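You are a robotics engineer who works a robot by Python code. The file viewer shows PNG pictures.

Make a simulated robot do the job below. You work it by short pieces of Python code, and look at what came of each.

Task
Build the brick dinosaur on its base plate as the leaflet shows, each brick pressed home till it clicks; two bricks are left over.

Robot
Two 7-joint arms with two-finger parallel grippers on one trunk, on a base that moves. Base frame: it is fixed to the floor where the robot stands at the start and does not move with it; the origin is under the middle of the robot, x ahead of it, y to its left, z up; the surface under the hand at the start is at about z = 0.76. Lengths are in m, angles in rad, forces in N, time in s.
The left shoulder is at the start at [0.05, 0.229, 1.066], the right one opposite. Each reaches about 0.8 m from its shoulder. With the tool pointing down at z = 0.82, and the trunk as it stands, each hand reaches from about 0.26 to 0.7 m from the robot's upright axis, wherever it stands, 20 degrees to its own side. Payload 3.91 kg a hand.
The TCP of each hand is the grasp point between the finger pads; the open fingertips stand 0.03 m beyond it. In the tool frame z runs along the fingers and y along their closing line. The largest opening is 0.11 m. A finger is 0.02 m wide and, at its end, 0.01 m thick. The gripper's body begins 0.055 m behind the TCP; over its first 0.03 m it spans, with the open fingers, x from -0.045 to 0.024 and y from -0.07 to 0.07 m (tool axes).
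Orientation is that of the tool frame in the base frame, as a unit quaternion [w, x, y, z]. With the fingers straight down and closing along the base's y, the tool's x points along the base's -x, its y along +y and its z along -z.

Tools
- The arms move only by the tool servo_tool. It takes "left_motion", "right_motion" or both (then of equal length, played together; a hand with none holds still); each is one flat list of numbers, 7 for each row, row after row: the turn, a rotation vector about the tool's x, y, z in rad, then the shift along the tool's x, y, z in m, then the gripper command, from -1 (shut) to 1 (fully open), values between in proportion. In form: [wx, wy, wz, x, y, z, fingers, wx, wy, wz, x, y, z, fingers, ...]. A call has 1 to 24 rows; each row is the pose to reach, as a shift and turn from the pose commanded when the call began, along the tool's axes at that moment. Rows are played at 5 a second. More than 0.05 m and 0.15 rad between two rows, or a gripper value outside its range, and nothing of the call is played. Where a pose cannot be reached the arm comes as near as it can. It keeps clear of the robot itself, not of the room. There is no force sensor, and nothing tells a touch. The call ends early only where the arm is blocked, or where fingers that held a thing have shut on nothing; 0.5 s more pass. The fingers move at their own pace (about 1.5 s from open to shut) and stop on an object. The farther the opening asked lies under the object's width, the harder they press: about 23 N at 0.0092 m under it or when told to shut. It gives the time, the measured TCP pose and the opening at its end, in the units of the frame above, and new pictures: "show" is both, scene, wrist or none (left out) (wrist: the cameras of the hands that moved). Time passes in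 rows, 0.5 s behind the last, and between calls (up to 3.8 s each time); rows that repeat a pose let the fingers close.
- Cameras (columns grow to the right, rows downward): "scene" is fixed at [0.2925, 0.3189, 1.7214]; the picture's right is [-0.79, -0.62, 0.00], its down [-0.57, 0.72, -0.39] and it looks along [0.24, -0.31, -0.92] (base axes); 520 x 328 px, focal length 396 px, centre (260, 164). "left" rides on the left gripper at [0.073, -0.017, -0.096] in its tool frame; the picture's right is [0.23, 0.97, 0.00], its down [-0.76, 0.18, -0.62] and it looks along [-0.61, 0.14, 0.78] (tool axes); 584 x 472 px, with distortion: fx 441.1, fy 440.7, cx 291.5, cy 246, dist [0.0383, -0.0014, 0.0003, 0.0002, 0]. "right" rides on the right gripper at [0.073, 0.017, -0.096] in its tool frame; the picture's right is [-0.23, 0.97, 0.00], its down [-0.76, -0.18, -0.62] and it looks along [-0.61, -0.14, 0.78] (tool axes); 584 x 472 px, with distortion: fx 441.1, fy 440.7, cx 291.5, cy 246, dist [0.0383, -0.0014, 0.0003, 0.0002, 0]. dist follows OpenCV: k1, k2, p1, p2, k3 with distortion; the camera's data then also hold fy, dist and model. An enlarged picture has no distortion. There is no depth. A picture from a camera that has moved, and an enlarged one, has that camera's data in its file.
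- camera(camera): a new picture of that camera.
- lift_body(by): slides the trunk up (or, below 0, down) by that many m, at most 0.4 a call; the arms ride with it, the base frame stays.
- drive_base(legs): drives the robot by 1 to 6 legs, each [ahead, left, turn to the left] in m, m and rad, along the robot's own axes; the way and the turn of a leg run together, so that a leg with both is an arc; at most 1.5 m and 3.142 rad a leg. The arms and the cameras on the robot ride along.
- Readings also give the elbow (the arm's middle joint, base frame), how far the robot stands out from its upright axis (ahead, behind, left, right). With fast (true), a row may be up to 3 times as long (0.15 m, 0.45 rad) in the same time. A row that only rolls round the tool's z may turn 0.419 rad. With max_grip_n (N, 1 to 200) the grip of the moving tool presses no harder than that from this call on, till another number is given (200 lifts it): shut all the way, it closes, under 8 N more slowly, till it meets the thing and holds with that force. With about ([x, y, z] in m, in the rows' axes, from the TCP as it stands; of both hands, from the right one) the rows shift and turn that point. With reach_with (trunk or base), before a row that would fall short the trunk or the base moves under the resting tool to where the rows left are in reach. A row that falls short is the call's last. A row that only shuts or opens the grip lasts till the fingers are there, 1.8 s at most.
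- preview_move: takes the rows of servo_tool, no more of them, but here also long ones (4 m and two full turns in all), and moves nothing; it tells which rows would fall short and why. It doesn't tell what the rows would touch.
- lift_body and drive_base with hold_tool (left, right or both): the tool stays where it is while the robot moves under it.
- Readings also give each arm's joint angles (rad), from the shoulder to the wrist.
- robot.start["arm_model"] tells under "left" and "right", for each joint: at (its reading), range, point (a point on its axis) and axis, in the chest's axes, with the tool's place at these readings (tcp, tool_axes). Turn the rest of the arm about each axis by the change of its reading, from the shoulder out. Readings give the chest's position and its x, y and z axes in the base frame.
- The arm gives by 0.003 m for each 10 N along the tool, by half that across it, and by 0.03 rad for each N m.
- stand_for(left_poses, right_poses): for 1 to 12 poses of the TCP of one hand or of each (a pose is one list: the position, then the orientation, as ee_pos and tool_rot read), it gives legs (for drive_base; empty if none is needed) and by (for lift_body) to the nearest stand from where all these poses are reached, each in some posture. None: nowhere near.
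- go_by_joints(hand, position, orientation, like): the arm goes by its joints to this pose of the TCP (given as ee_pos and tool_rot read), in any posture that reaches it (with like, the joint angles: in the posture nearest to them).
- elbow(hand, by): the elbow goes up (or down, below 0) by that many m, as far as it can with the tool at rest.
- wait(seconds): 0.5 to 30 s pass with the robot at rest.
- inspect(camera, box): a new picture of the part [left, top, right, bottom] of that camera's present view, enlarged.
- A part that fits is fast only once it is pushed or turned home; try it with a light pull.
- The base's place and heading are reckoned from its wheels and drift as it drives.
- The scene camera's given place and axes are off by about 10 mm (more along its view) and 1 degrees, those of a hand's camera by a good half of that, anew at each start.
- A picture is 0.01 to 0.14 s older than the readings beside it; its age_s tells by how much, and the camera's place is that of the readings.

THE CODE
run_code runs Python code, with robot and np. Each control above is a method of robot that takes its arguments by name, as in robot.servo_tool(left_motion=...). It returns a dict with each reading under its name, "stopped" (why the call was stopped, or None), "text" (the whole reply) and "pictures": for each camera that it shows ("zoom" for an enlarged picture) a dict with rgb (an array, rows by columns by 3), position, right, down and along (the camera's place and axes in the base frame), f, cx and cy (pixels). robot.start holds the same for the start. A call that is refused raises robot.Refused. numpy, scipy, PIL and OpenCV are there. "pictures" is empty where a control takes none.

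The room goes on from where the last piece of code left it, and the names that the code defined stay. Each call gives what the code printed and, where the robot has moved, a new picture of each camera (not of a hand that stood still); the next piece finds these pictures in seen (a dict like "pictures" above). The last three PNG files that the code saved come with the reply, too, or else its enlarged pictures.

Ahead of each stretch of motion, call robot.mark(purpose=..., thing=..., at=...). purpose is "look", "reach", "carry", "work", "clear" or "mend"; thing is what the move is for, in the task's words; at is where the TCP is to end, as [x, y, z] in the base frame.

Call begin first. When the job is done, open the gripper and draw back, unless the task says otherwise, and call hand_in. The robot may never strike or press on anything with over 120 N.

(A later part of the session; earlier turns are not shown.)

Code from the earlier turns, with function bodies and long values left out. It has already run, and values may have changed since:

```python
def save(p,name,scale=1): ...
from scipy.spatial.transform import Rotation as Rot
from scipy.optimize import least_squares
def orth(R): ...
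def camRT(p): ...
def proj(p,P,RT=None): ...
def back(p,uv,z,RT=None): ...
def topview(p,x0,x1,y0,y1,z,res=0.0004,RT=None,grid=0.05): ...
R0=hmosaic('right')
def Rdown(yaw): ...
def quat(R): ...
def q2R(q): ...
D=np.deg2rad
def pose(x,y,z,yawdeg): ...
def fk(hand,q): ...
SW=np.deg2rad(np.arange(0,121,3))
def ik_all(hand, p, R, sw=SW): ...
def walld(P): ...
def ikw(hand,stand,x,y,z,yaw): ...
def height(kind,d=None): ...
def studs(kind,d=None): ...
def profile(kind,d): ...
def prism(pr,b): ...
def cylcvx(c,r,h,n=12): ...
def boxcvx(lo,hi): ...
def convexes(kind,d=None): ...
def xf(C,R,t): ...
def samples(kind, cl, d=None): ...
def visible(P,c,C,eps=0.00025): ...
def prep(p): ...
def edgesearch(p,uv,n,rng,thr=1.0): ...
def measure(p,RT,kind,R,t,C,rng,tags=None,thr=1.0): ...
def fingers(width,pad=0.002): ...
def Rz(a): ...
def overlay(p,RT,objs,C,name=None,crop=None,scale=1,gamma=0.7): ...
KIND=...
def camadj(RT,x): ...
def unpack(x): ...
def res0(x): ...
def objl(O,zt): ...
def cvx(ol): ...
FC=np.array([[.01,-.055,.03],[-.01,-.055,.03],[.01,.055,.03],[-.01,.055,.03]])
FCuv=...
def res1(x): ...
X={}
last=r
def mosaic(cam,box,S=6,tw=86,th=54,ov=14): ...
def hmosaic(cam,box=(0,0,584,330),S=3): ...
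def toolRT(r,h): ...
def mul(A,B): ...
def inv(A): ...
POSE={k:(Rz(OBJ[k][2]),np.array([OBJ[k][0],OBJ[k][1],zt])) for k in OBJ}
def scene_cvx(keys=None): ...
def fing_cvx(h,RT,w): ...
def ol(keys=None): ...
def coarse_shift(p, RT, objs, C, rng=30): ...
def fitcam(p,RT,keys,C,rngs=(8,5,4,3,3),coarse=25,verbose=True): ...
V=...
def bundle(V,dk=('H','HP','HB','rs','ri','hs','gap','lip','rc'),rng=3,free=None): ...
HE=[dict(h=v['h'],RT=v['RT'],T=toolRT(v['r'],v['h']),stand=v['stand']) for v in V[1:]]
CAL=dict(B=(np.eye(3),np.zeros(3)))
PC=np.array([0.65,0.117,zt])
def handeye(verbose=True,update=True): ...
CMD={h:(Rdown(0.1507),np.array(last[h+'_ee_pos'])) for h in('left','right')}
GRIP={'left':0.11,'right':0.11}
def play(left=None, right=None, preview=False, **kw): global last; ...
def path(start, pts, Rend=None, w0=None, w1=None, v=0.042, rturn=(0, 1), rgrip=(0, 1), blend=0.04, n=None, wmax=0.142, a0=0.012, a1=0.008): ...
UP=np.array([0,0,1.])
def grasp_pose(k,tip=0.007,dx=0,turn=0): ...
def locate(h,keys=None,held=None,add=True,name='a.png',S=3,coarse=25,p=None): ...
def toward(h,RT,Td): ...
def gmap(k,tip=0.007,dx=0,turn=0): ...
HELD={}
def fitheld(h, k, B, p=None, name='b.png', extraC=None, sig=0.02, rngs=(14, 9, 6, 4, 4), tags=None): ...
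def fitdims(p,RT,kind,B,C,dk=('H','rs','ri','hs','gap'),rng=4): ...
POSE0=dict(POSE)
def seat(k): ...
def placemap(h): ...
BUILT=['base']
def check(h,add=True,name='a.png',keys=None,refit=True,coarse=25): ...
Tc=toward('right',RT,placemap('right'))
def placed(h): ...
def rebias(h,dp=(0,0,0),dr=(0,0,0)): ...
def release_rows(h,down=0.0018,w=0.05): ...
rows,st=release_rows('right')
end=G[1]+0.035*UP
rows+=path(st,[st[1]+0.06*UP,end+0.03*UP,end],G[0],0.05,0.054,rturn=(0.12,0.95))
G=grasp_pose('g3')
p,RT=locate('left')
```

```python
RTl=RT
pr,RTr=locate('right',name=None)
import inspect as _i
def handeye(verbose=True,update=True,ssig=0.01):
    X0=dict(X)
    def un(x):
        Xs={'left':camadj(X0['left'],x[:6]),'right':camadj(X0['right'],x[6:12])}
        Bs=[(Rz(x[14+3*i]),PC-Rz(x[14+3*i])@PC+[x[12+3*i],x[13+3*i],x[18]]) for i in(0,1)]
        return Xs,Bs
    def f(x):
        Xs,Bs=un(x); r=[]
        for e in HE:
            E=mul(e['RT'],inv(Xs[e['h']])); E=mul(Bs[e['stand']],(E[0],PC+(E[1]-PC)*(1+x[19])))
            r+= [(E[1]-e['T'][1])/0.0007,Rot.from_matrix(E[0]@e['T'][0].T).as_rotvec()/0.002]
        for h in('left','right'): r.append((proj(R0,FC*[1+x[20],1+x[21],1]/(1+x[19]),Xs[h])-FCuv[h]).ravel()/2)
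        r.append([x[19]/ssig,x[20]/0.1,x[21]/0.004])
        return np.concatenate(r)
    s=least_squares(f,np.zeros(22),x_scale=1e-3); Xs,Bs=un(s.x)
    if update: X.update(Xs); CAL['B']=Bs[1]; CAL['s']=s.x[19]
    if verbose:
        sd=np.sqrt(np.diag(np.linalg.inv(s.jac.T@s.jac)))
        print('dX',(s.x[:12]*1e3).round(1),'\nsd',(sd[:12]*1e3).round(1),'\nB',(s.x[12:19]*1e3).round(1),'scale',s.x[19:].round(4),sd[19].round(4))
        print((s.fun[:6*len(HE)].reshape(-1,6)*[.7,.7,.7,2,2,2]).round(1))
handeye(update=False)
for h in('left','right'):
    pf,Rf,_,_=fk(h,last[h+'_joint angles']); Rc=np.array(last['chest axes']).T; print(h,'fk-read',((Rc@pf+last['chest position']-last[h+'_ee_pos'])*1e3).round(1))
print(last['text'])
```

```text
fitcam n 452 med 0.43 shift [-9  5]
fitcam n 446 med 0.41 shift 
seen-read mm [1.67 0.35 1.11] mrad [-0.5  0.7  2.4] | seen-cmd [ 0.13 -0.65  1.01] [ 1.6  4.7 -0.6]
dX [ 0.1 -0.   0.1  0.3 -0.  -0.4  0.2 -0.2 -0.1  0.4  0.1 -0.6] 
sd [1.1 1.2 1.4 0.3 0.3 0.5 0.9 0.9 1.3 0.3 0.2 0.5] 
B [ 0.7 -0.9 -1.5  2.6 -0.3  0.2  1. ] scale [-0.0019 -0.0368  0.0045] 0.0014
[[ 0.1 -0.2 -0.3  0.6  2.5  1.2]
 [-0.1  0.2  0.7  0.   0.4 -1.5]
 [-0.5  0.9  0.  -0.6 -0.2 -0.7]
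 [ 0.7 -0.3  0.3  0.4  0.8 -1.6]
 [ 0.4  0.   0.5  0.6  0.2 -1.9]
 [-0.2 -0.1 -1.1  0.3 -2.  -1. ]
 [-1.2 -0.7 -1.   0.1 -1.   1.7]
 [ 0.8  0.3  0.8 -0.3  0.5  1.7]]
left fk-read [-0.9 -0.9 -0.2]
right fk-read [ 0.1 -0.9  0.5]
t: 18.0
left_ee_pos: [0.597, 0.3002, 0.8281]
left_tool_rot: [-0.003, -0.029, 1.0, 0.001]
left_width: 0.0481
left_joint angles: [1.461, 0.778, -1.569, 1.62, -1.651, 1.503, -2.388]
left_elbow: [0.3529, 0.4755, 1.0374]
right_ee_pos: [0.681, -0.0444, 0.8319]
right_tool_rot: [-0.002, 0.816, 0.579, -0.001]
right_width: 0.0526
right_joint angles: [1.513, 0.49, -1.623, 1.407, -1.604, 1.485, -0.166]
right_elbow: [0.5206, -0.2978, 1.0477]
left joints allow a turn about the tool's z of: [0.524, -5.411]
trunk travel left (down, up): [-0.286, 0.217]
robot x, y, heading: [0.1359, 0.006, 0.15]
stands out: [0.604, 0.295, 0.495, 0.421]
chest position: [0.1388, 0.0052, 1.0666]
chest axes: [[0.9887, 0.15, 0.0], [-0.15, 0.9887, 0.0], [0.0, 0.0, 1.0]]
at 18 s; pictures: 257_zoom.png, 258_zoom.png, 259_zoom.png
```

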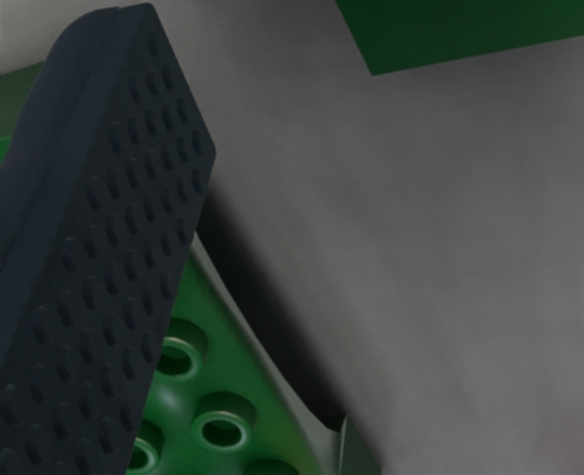

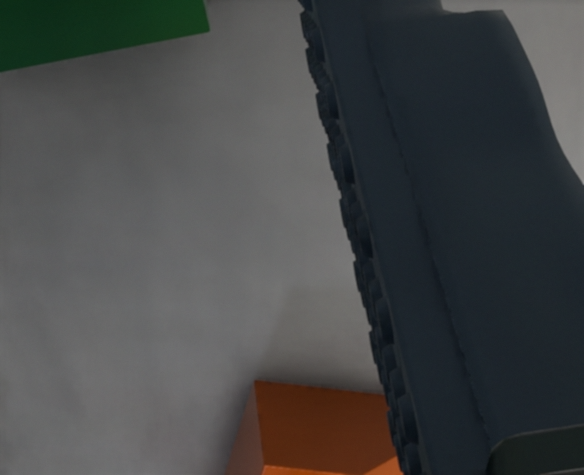

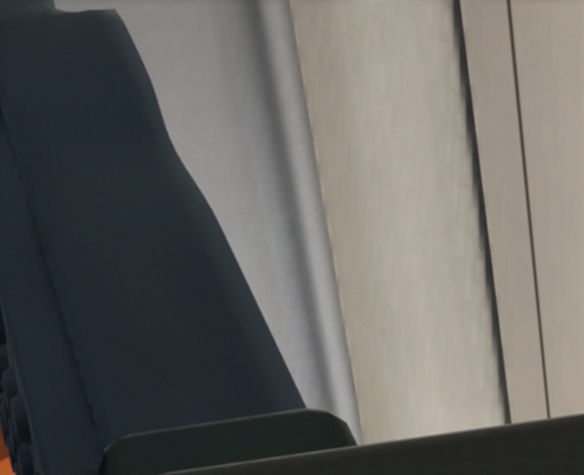

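```python
handeye(verbose=False,ssig=0.0005)
THING=dict(g3='second green 2x2 brick',tail='green slope brick (tail)',arch='green arch brick',oL='first orange slope brick',oR='second orange slope brick',y22='yellow 2x2 brick',g2='third green 2x2 brick (neck)',red='red 2x3 plate',head='green 2x3 brick (head)',wR='white round brick (eye)',wL='white round brick (eye)')
def pick(h,k,RT,wend=None,**g):
    Tm=gmap(k,**g); Tc=toward(h,RT,Tm); w0=GRIP[h]
    robot.mark(purpose='reach',thing=THING[k],at=Tc[1].tolist())
    play(**{h:path(CMD[h],[Tc[1]],Tc[0],w0,wend or w0-0.006)+[(Tc[0],Tc[1],0.0)]})
    B=mul(inv(Tm),POSE.pop(k)); HELD[h]=(k,B); HELD[h]=(k,fitheld(h,k,B))
    return np.linalg.norm(HELD[h][1][1]-B[1])
def carry(h,lift=0.05,over=0.05,hover=0.010,rturn=(.12,.85)):
    k=HELD[h][0]; Tp=mul(CAL['B'],placemap(h)); p0=CMD[h][1]
    robot.mark(purpose='carry',thing=THING[k],at=Tp[1].tolist())
    play(**{h:path(CMD[h],[p0+lift*UP,Tp[1]+over*UP,Tp[1]+hover*UP],Tp[0],0,0,rturn=rturn,v=0.038)})
d=pick('left','g3',RTl)
assert d<0.003 and last['left_width']>0.028
carry('left',0.055,0.055)
p,RT,e=check('left',add=False)
```

```text
left t 19.5 rows 5 read-cmd mm [ 1.3  1.2 -0.8] mrad [ 2.3 -2.9 -1.6] w 0.0309 q [1.41, 0.777, -1.588, 1.613, -1.696, 1.44, -2.396] elbow [0.3517, 0.4738, 1.0277] chest z 1.0666 wall 0.139
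held g3 n 289 / 289 med 0.28 pos [ 0.26  0.16 36.34] drot mrad [-1.3  4.3 -1.6]
left t 22.0 rows 11 read-cmd mm [ 1.3  1.  -0.5] mrad [-4.5 -1.5  2.1] w 0.0311 q [1.466, 0.346, -1.614, 1.511, -1.667, 1.478, -2.257] elbow [0.4323, 0.3696, 1.0281] chest z 1.0622 wall 0.228
held g3 n 288 / 289 med 0.27 pos [ 0.18  0.08 36.38] drot mrad [ 3.5 -1.4  1.7]
fitcam n 897 med 0.59 shift [ -4 -10]
fitcam n 930 med 0.57 shift 
seen-read mm [1.03 0.69 0.18] mrad [-0.3 -1.5 -1.3] | seen-cmd [ 2.31  1.68 -0.33] [-4.8 -3.1  0.8]
>> brick vs seat mm [2.27 1.75 9.62] mrad [-7.8 -5.1 -0.9]
at 22 s; pictures: scene, left, b.png, a.png
```

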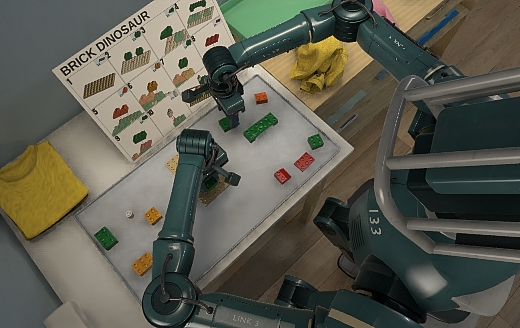

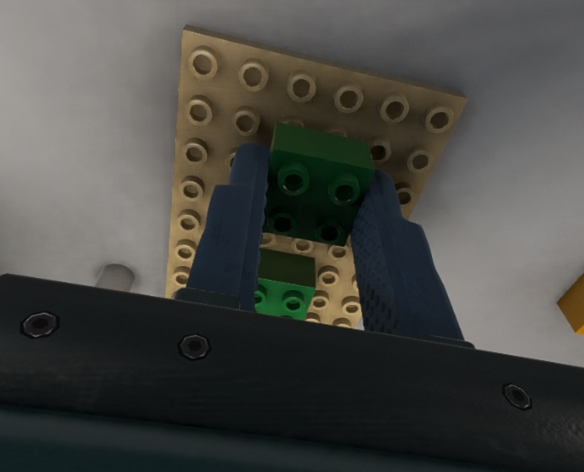

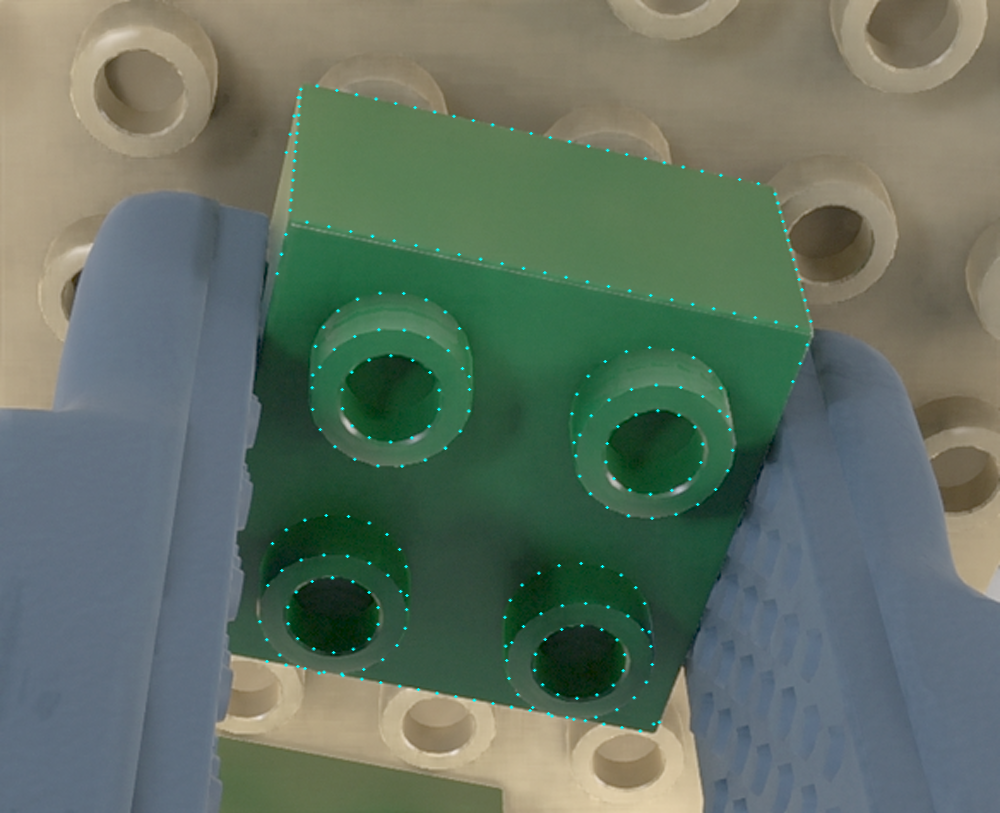

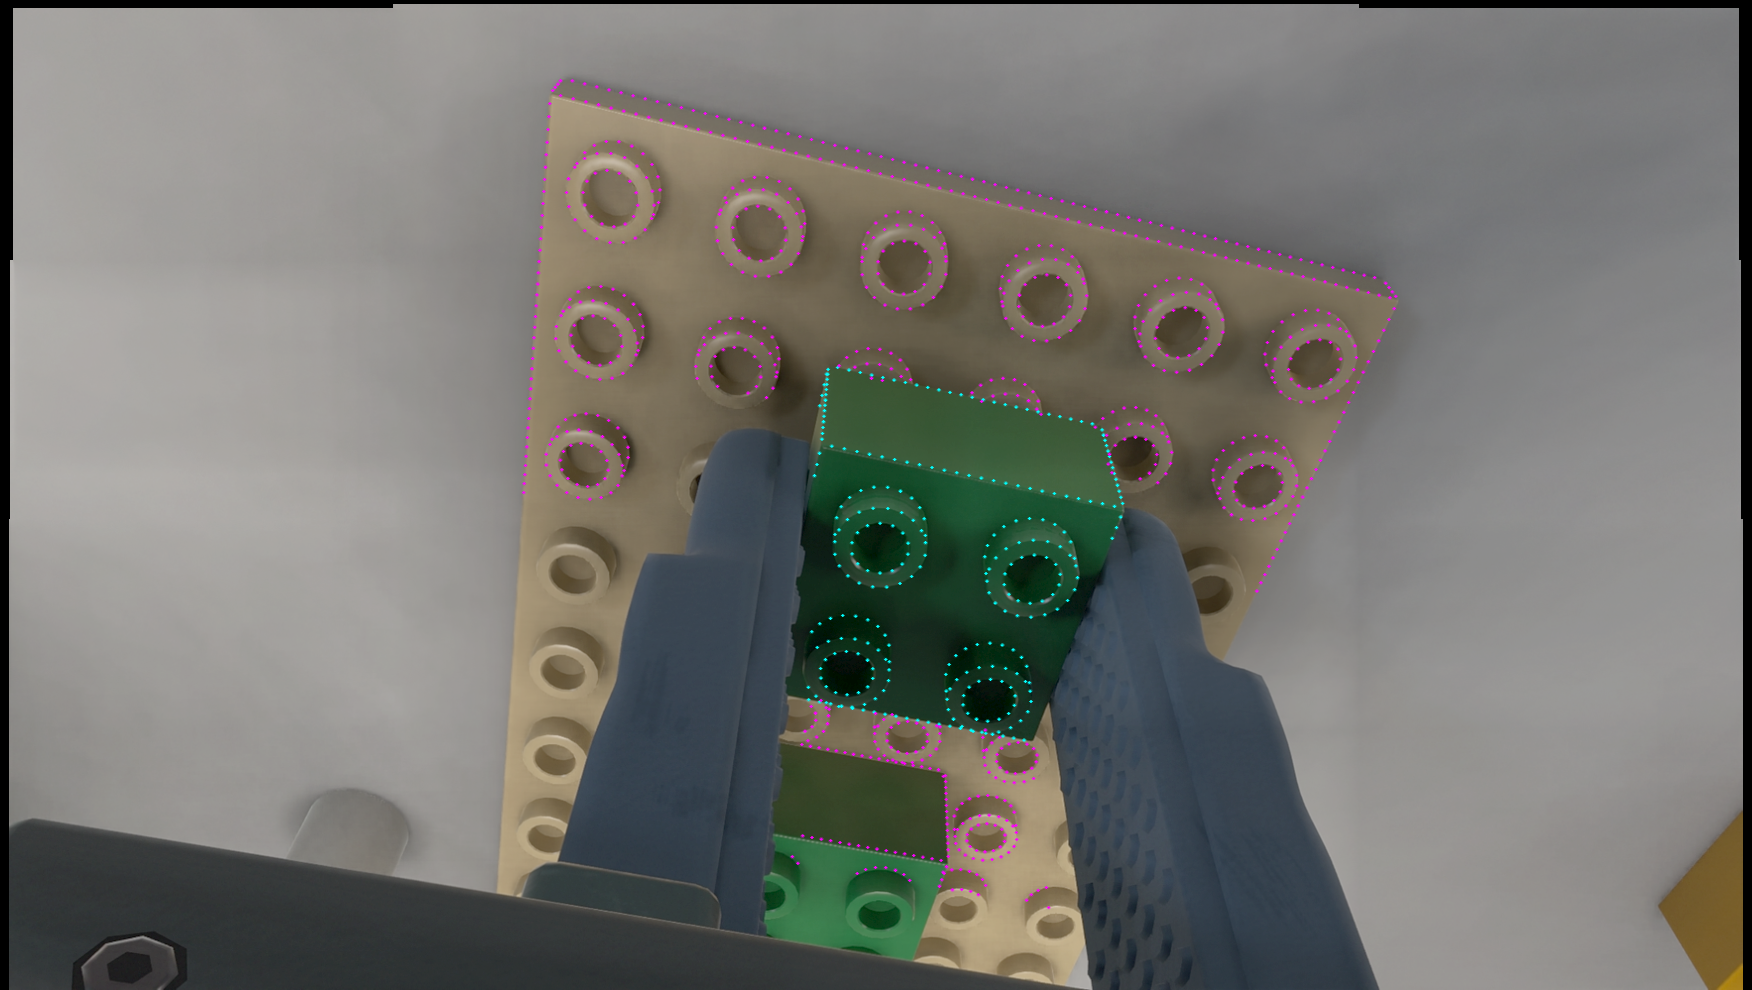

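```python
SEATCMD={}
def press(h,RT,e,depth=0.006,bias=(0,0)):
    k,B=HELD[h]; rv=Rot.from_matrix(e[0]).as_rotvec(); keep=np.clip(rv*[.5,.5,0],-.003,.003)
    Td=mul(mul(seat(k),(Rot.from_rotvec(keep).as_matrix(),np.array([bias[0],bias[1],0.]))),inv(B)); Tc=toward(h,RT,Td); SEATCMD[h]=Tc
    robot.mark(purpose='work',thing=THING[k],at=Tc[1].tolist())
    zs=[0.007,0.0045,0.002]+list(np.linspace(0.002,-depth,int(np.ceil((depth+.002)/0.003))+1)[1:])
    play(**{h:[(Tc[0],Tc[1]+z*UP,0) for z in zs]})
def pull(h,up=0.0015):
    Tc=SEATCMD[h]; robot.mark(purpose='work',thing=THING[HELD[h][0]],at=(Tc[1]+up*UP).tolist())
    play(**{h:[(Tc[0],Tc[1]+z*UP,0) for z in(-0.001,up)]})
press('left',RT,e)
p,RT,e=check('left',add=False,name=None)
```

```text
left t 23.4 rows 6 read-cmd mm [0.9 1.9 6.4] mrad [-3.5 -1.8  1.3] w 0.0311 q [1.452, 0.337, -1.627, 1.508, -1.681, 1.47, -2.25] elbow [0.4361, 0.3657, 1.0291] chest z 1.0628 wall 0.231
held g3 n 289 / 289 med 0.29 pos [ 0.24  0.1  36.28] drot mrad [-0.7 -0.8 -0.1]
fitcam n 763 med 0.53 shift [  9 -12]
fitcam n 799 med 0.53 shift 
seen-read mm [ 1.64 -0.48 -0.7 ] mrad [ 0.9 -0.1 -2.3] | seen-cmd [2.58 1.46 5.71] [-2.6 -1.9 -1. ]
>> brick vs seat mm [ 0.15 -0.04  0.15] mrad [-0.3 -1.8 -1.8]
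at 23 s; pictures: scene, left, b.png
```

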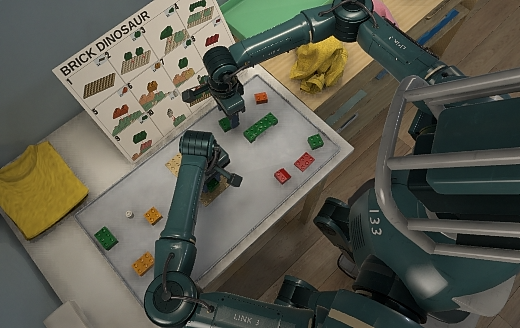

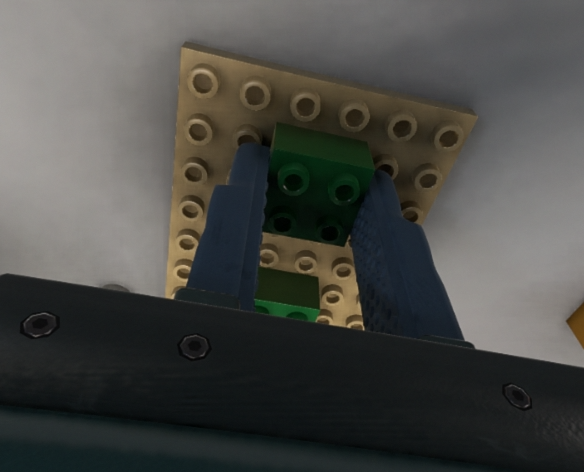

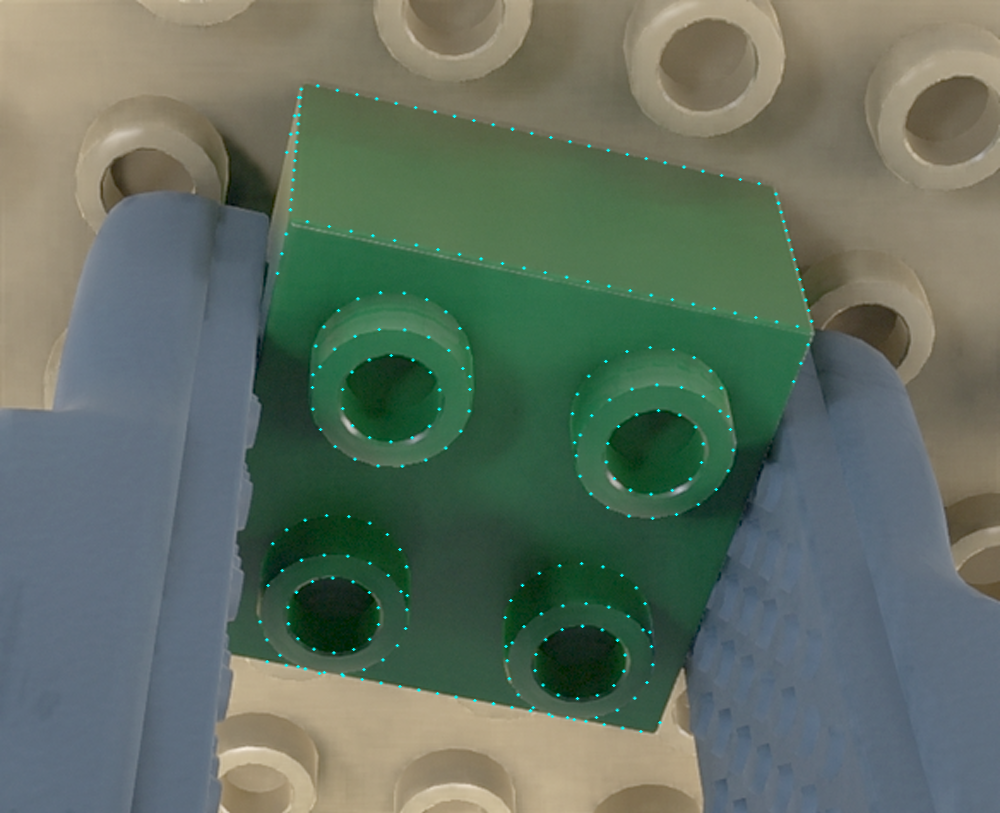

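```python
pull('left'); p,RT,e=check('left',add=False,name=None)
assert e[1][2]<0.0005
STAND=(0.1385,0.0055,0.1505,1.065)
q,mg,E,d=ikw('left',STAND,0.531,0.377,0.835,4.5); i=np.argmin(abs(SW-D(88))); print(q[i].round(2),E[i].round(3),walld(E).min())
assert walld(E).min()>0.09
def clear_to(h,k,lift=0.06,over=0.03,w=0.05,w1=0.052,rturn=(0.12,0.95),hover=0.033,**g):
    kk=placed(h); G=grasp_pose(k,**g); rows,st=release_rows(h,w=w); end=G[1]+hover*UP
    rows+=path(st,[st[1]+lift*UP,end+over*UP,end],G[0],w,w1,rturn=rturn,rgrip=(.2,.8))
    robot.mark(purpose='clear',thing=THING[kk],at=end.tolist()); play(**{h:rows})
rebias('left',(1.5,1.0,-0.3))
clear_to('left','oL')
```

```text
left t 24.1 rows 2 read-cmd mm [ 0.9  1.9 -0.6] mrad [-1.1  4.   3.3] w 0.0311 q [1.456, 0.337, -1.625, 1.511, -1.676, 1.473, -2.25] elbow [0.4361, 0.3657, 1.0291] chest z 1.062 wall 0.231
held g3 n 289 / 289 med 0.26 pos [ 0.23  0.1  36.3 ] drot mrad [-0.   0.3 -0.3]
fitcam n 777 med 0.56 shift [ 13 -12]
fitcam n 799 med 0.54 shift 
seen-read mm [ 1.62 -0.45 -1.18] mrad [-2.3 -6.1 -4.8] | seen-cmd [ 2.56  1.5  -1.78] [-3.4 -2.  -1.5]
>> brick vs seat mm [ 0.14 -0.03  0.14] mrad [-1.  -1.8 -2. ]
[ 1.35  1.09 -1.42  1.83 -1.68  1.55 -2.48] [0.27  0.526 1.032] 0.10041798301089978
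left t 27.7 rows 15 read-cmd mm [ 0.6 -0.9 -1.8] mrad [-1.9 -2.1  1.4] w 0.0528 q [1.464, 1.098, -1.583, 1.836, -1.646, 1.478, -2.461] elbow [0.2701, 0.525, 1.0508] chest z 1.0677 wall 0.102
at 28 s; pictures: scene, left, b.png
```

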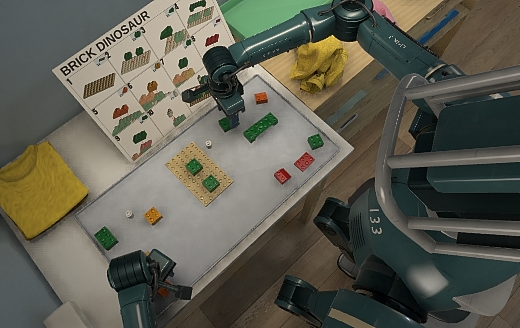

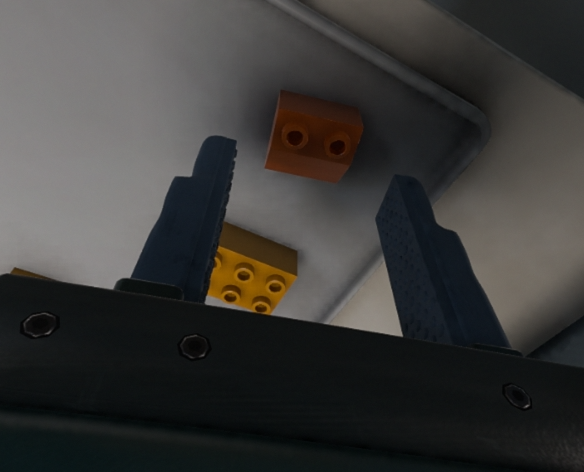

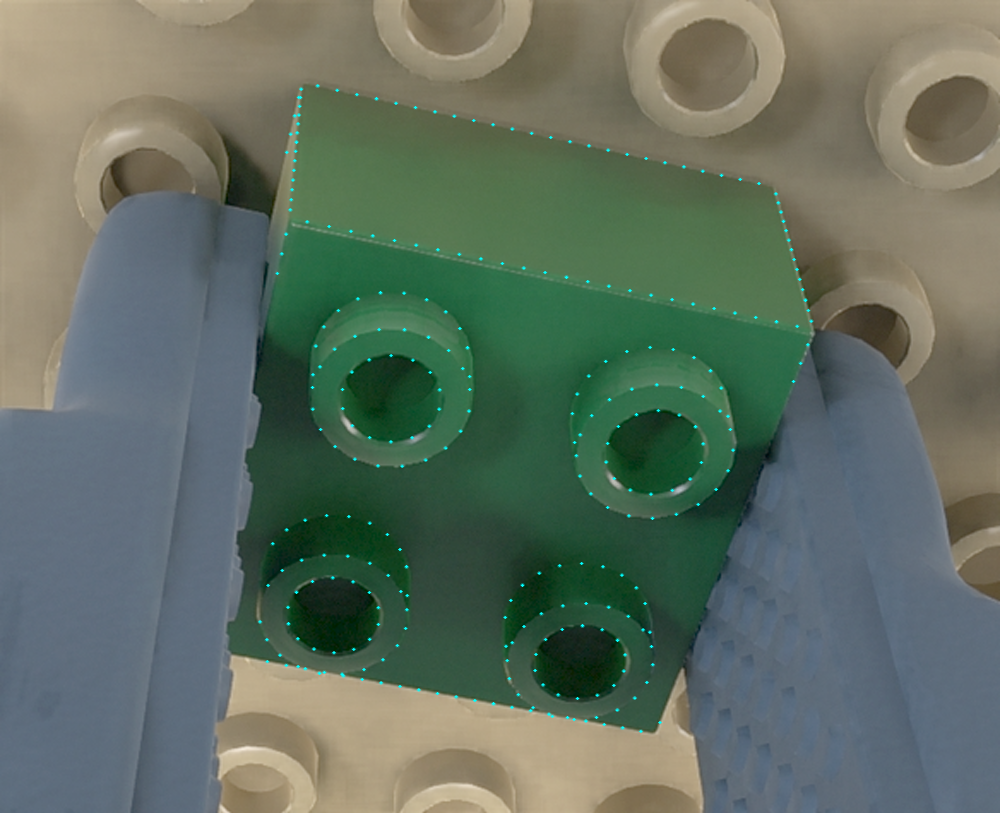

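```python
RTS=V[0]['RT']
def replate(name=None):
    p=mosaic('scene',[152,118,238,212]); keys=BUILT
    b0=POSE['base']
    for rng in(6,4,3):
        C=scene_cvx(keys); Ms=[(k,measure(p,RTS,KIND[k],*POSE[k],C,rng)) for k in keys]; Ms=[(k,m) for k,m in Ms if m]
        Pw=np.concatenate([m['P']@POSE[k][0].T+POSE[k][1] for k,m in Ms]); n,uv,w=[np.concatenate([m[q] for k,m in Ms]) for q in('n','uv','w')]; c=POSE['base'][1]
        s=least_squares(lambda x:((proj(p,(Pw-c)@Rz(x[2]).T+c+[x[0],x[1],0],RTS)-uv)*n).sum(1)*w,np.zeros(3),loss='cauchy',f_scale=.7,x_scale=[1,1,20])
        POSE['base']=(Rz(s.x[2])@POSE['base'][0],c+[s.x[0],s.x[1],0])
        for k in BUILT[1:]: POSE[k]=seat(k)
    print('plate moved since start mm',((POSE['base'][1]-POSE0['base'][1])*1e3).round(2),'mrad',(Rot.from_matrix(POSE['base'][0]@POSE0['base'][0].T).as_rotvec()[2]*1e3).round(1),'med',np.median(abs(s.fun)).round(2))
    if name: save(p,name,2)
replate()
p,RT=locate('right',name=None,add=False)
d=pick('right','tail',RT,tip=0.0065,dx=-0.001)
assert d<0.003 and last['right_width']>0.028
def carry(h,lift=0.05,over=0.05,hover=0.010,rturn=(.12,.85),off=(0,0)):
    k=HELD[h][0]; Tp=mul(CAL['B'],placemap(h)); p0=CMD[h][1]; o=POSE['base'][0]@[off[0],off[1],0]
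    robot.mark(purpose='carry',thing=THING[k],at=Tp[1].tolist())
    play(**{h:path(CMD[h],[p0+lift*UP,Tp[1]+o+over*UP,Tp[1]+o+hover*UP],Tp[0],0,0,rturn=rturn,v=0.038)})
carry('right',0.055,0.05,off=(0.004,0),rturn=(.08,.82))
p,RT,e=check('right')
```

```text
plate moved since start mm [-1.76 -1.49  0.  ] mrad 1.3 med 0.26
fitcam n 445 med 0.47 shift [-7  2]
fitcam n 441 med 0.44 shift 
seen-read mm [1.08 0.03 0.72] mrad [0.1 0.2 1.7] | seen-cmd [-0.26 -0.67  0.42] [ 2.2  4.1 -1.3]
right t 29.9 rows 5 read-cmd mm [-0.1 -1.1  0.6] mrad [-2.2  3.4 -3.6] w 0.0311 q [1.475, 0.475, -1.672, 1.382, -1.63, 1.415, -0.169] elbow [0.5204, -0.2951, 1.0359] chest z 1.0677 wall 0.102
held tail n 225 / 244 med 0.47 pos [-0.61 -0.25 36.15] drot mrad [-0.1  0.2 -1.4]
right t 33.9 rows 18 read-cmd mm [-0.5 -1.8 -0.1] mrad [ 3.7 -6.1  0.7] w 0.0311 q [1.478, -0.075, -1.634, 0.716, -1.592, 1.461, -2.058] elbow [0.5173, -0.121, 1.039] chest z 1.0677 wall 0.102
held tail n 221 / 244 med 0.52 pos [-0.69 -0.3  36.3 ] drot mrad [ 0.9 -1.3 -0.3]
fitcam n 842 med 0.49 shift [-6  9]
fitcam n 833 med 0.48 shift 
seen-read mm [-0.81  1.04  0.17] mrad [-2.9 -4.8  0.4] | seen-cmd [-1.29 -0.8   0.04] [  0.7 -10.9   1.1]
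>> brick vs seat mm [ 3.31 -0.94  9.9 ] mrad [  1.3 -11.9   1.3]
at 34 s; pictures: scene, right, b.png, a.png
```

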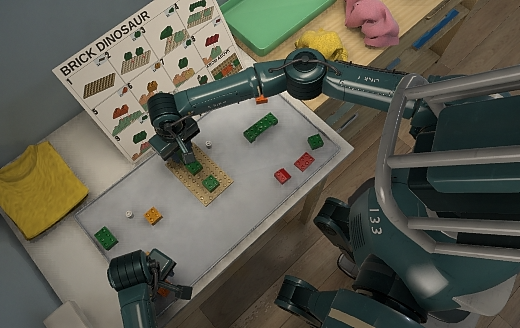

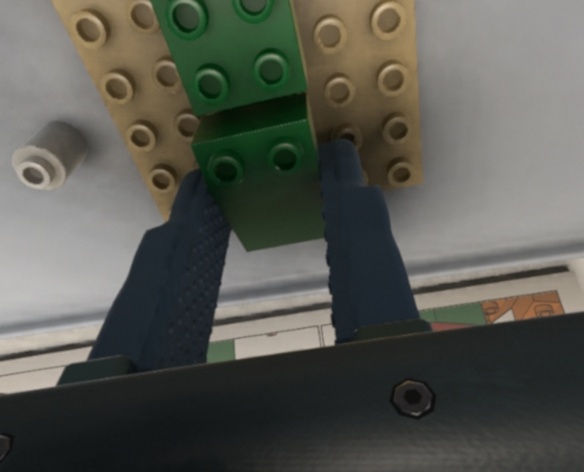

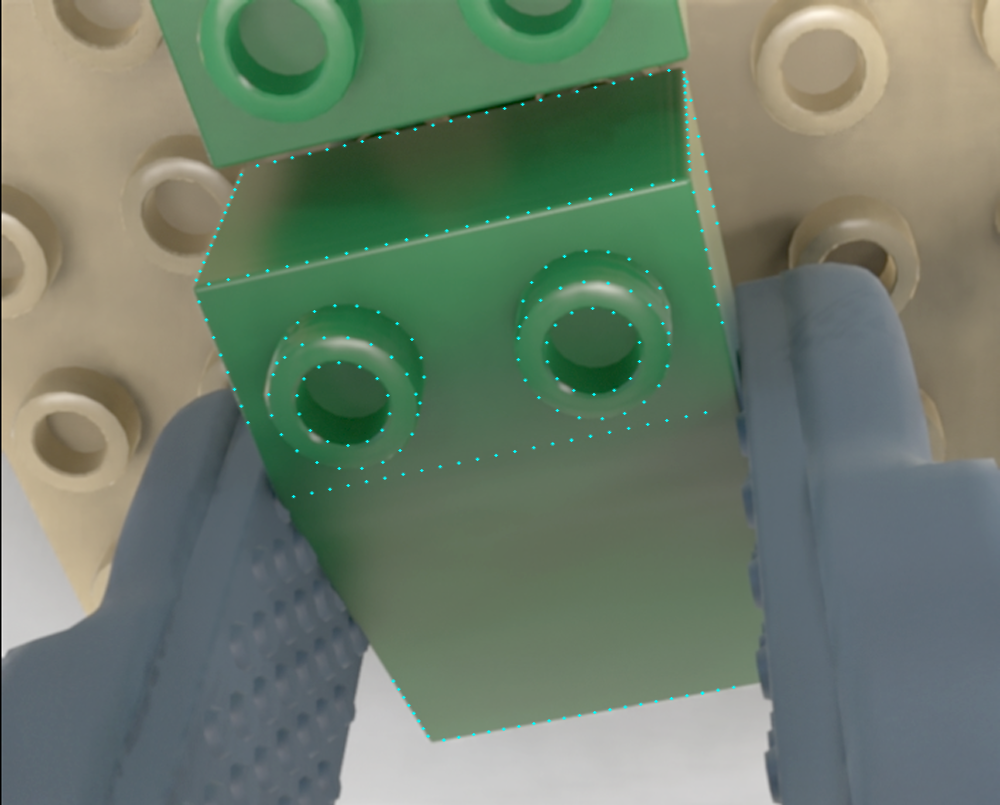

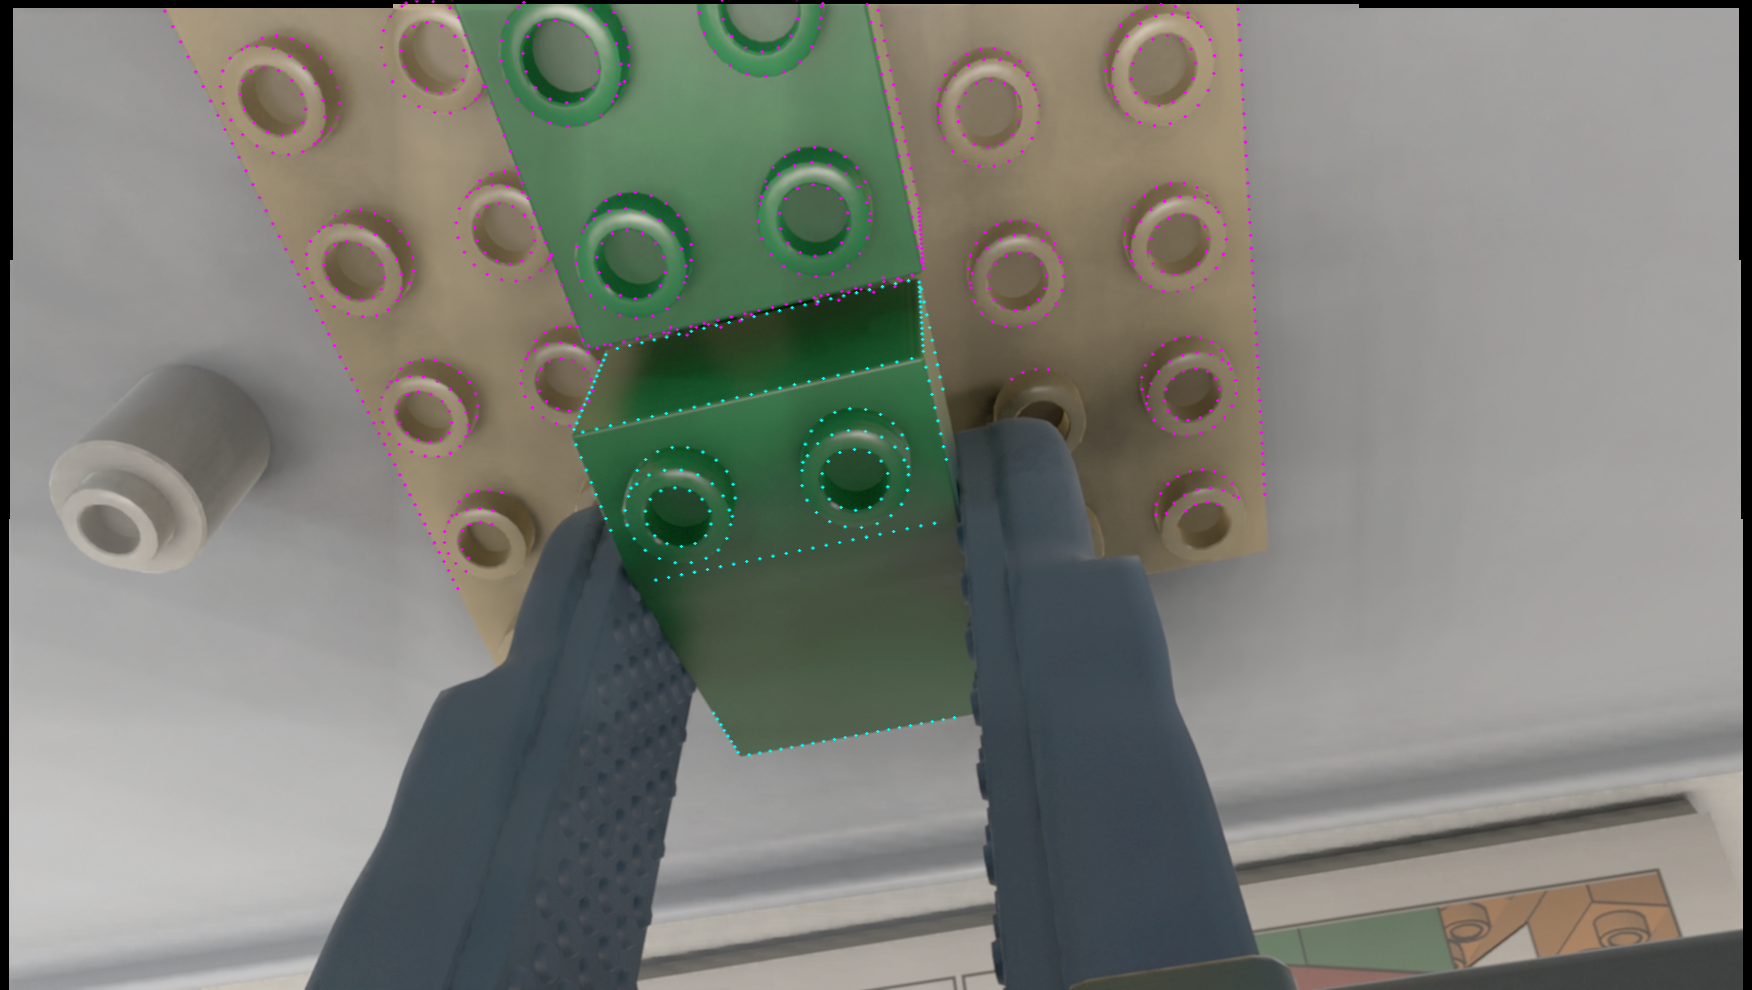

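```python
def fitobj(p,RT,k,C=(),rngs=(14,9,6,4,3)):
    R,t=POSE[k]
    for rng in rngs:
        m=measure(p,RT,KIND[k],R,t,xf(convexes(KIND[k]),R,t)+list(C),rng,tags=(0,4) if rng>8 else None)
        s=least_squares(lambda x:np.r_[((proj(p,m['P']@(Rz(x[2])@R).T+t+[x[0],x[1],0],RT)-m['uv'])*m['n']).sum(1)*m['w'],x[2]*(1e4 if KIND[k]=='cyl' else 1)],np.zeros(3),loss='cauchy',f_scale=max(.7,rng/4),x_scale=[1,1,50])
        R,t=Rz(s.x[2])@R,t+[s.x[0],s.x[1],0]
    print(k,'offset mm',((t-POSE[k][1])*1e3).round(2),'mrad',(Rot.from_matrix(R@POSE[k][0].T).as_rotvec()[2]*1e3).round(1),'med',np.median(abs(s.fun)).round(2)); return R,t
fitobj(p,RT,'wR',rngs=(30,20,12,6,4))
press('right',RT,e,depth=0.007,bias=(0.0002,0))
p,RT,e=check('right',add=False,name='a.png')
```

```text
wR offset mm [-0.07  0.06  0.  ] mrad -0.0 med 0.44
right t 35.7 rows 7 read-cmd mm [-0.2 -1.4  7.7] mrad [ 4.1 -1.1  4. ] w 0.0311 q [1.459, -0.089, -1.635, 0.686, -1.59, 1.452, -2.073] elbow [0.5183, -0.1189, 1.0303] chest z 1.0665 wall 0.102
held tail n 200 / 244 med 0.56 pos [-0.81 -0.36 36.46] drot mrad [ 0.9 -1.2  0. ]
fitcam n 843 med 0.49 shift [-3 10]
fitcam n 841 med 0.48 shift 
seen-read mm [-0.77  0.5  -0.39] mrad [-1.9 -7.9 -1.9] | seen-cmd [-1.01 -0.87  7.34] [ 2.2 -8.9  2.1]
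>> brick vs seat mm [ 0.41 -0.07  0.17] mrad [ 0.9 -2.1  1.1]
at 36 s; pictures: scene, right, b.png, a.png
```

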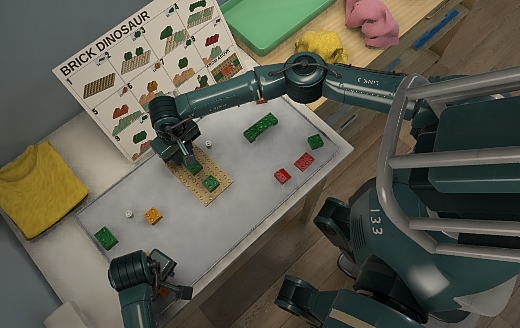

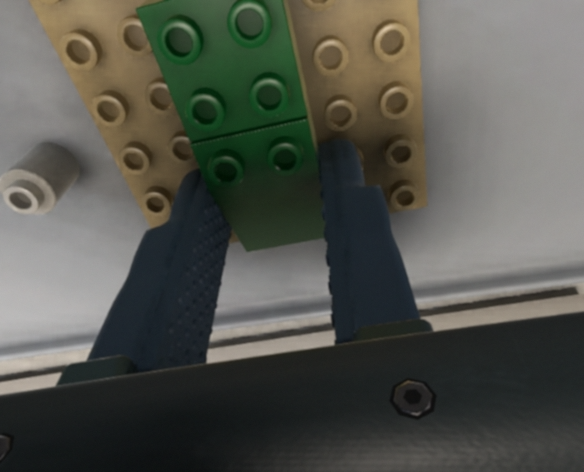

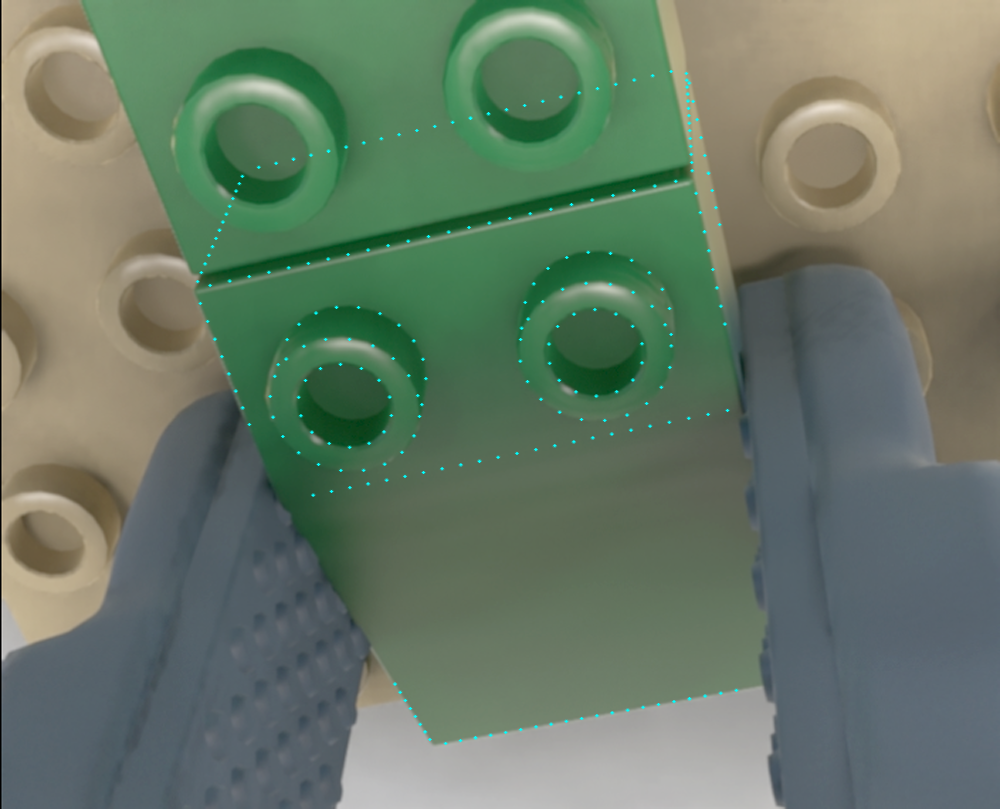

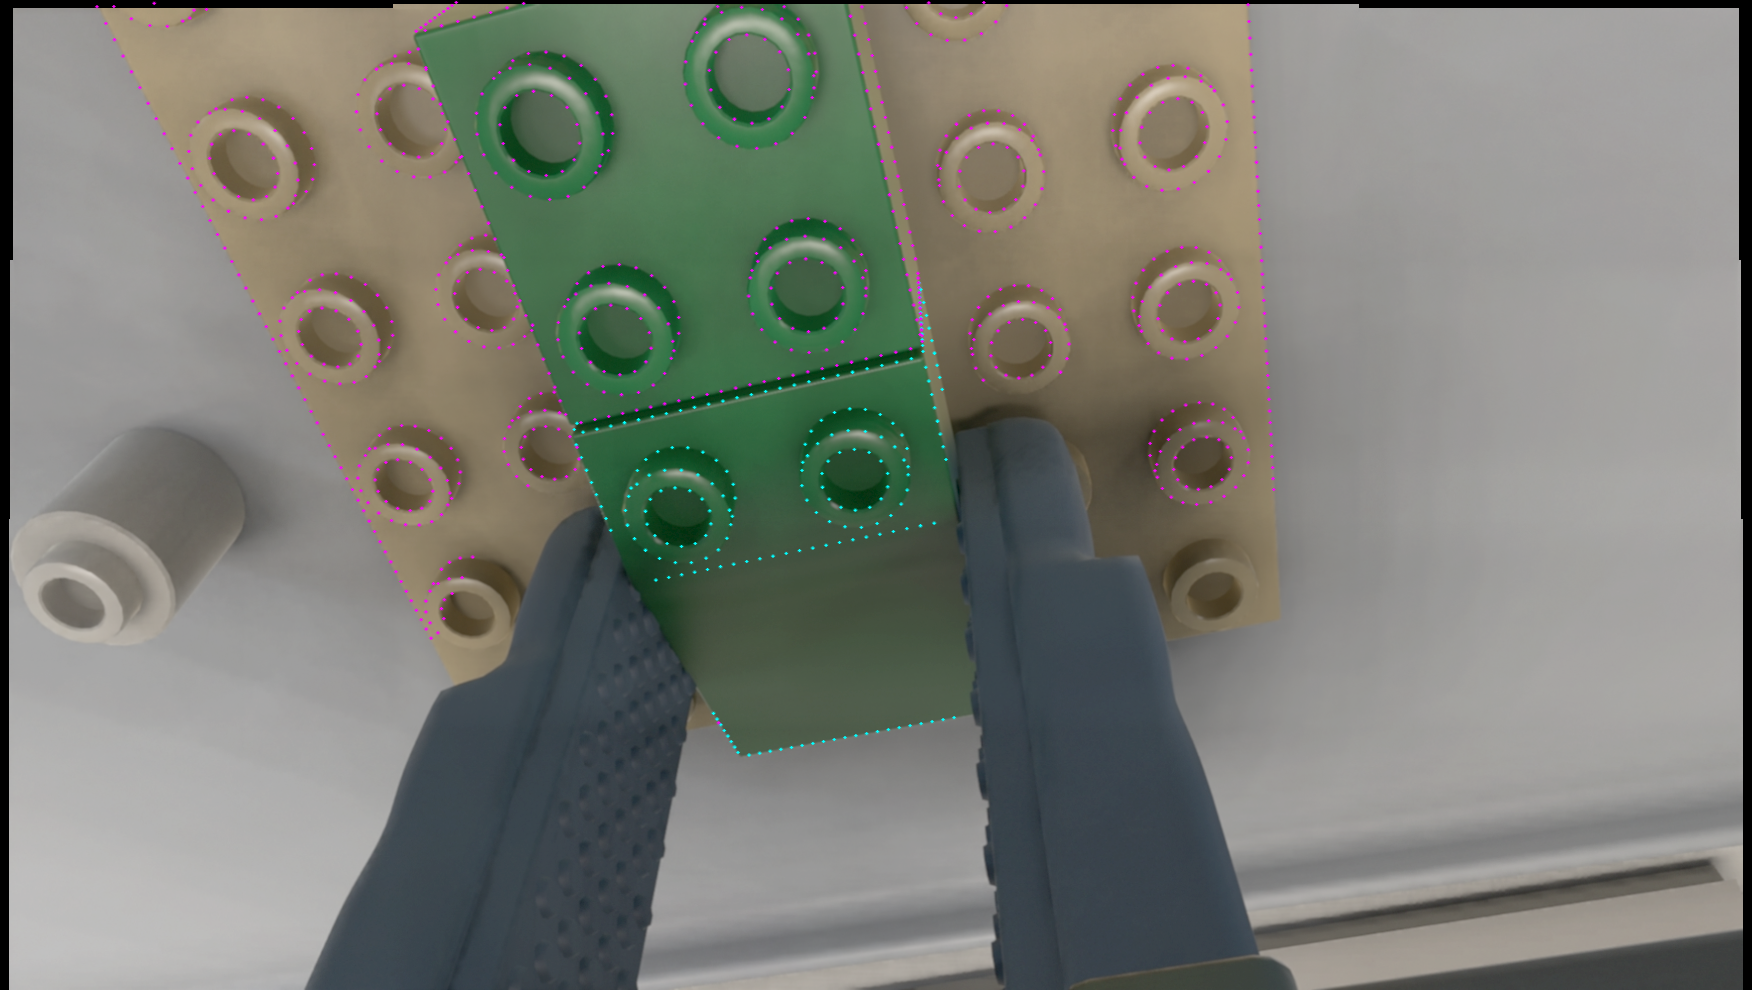

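```python
pull('right'); p,RT,e=check('right',add=False,name=None,refit=False)
assert e[1][2]<0.0006
def release(h,w=0.05,down=0.0018):
    kk=placed(h); rows,st=release_rows(h,w=w,down=down); robot.mark(purpose='clear',thing=THING[kk],at=st[1].tolist()); play(**{h:rows})
def reach_to(h,k,lift=0.06,over=0.03,w1=0.052,rturn=(0.12,0.95),hover=0.033,**g):
    G=grasp_pose(k,**g); st=CMD[h]; end=G[1]+hover*UP
    robot.mark(purpose='reach',thing=THING[k],at=G[1].tolist())
    play(**{h:path(st,[st[1]+lift*UP,end+over*UP,end],G[0],GRIP[h],w1,rturn=rturn,rgrip=(.2,.8))})
release('right')
p,RT=locate('right',keys=BUILT,add=False,name=None); fitobj(p,RT,'wR',rngs=(20,12,6,4))
reach_to('right','arch',tip=0.005)
replate()
p,RT=locate('right')
```

```text
right t 36.6 rows 2 read-cmd mm [ 0.5 -0.1  1.2] mrad [4.2 0.9 4. ] w 0.0311 q [1.463, -0.082, -1.635, 0.703, -1.59, 1.454, -2.063] elbow [0.5152, -0.122, 1.0313] chest z 1.0654 wall 0.102
fitcam n 868 med 0.52 shift [ 7 20]
fitcam n 842 med 0.5 shift 
seen-read mm [-1.46 -0.81 -2.51] mrad [-2.2 -9.6 -1.9] | seen-cmd [-1.   -0.88 -1.28] [ 2.  -8.6  2.1]
>> brick vs seat mm [ 0.41 -0.08  0.05] mrad [ 0.7 -1.9  1.1]
right t 37.2 rows 2 read-cmd mm [-1.3 -1.4  1.2] mrad [4.2 0.9 4. ] w 0.0498 q [1.461, -0.084, -1.637, 0.7, -1.59, 1.452, -2.065] elbow [0.5177, -0.1241, 1.0298] chest z 1.0655 wall 0.102
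fitcam n 1165 med 0.69 shift [-13   3]
fitcam n 1165 med 0.65 shift 
seen-read mm [ 0.57  0.86 -1.16] mrad [-3.1 -6.7 -0.5] | seen-cmd [-0.77 -0.51  0.08] [ 1.1 -5.8  3.5]
wR offset mm [0.3  0.42 0.  ] mrad -0.0 med 0.51
right t 40.7 rows 16 read-cmd mm [-1.4 -0.9 -0.9] mrad [-4.1  1.9 -1.1] w 0.0531 q [1.524, 0.716, -1.662, 1.829, -1.635, 1.468, -0.086] elbow [0.4981, -0.3637, 1.053] chest z 1.0654 wall 0.102
plate moved since start mm [-1.99 -1.78  0.  ] mrad -0.3 med 0.28
fitcam n 839 med 0.56 shift [-2  2]
fitcam n 831 med 0.56 shift 
seen-read mm [0.4 0.4 0.2] mrad [-2.7  1.7 -1.2] | seen-cmd [-0.95 -0.46 -0.67] [-6.7  3.5 -2.3]
at 41 s; pictures: scene, right, a.png
```

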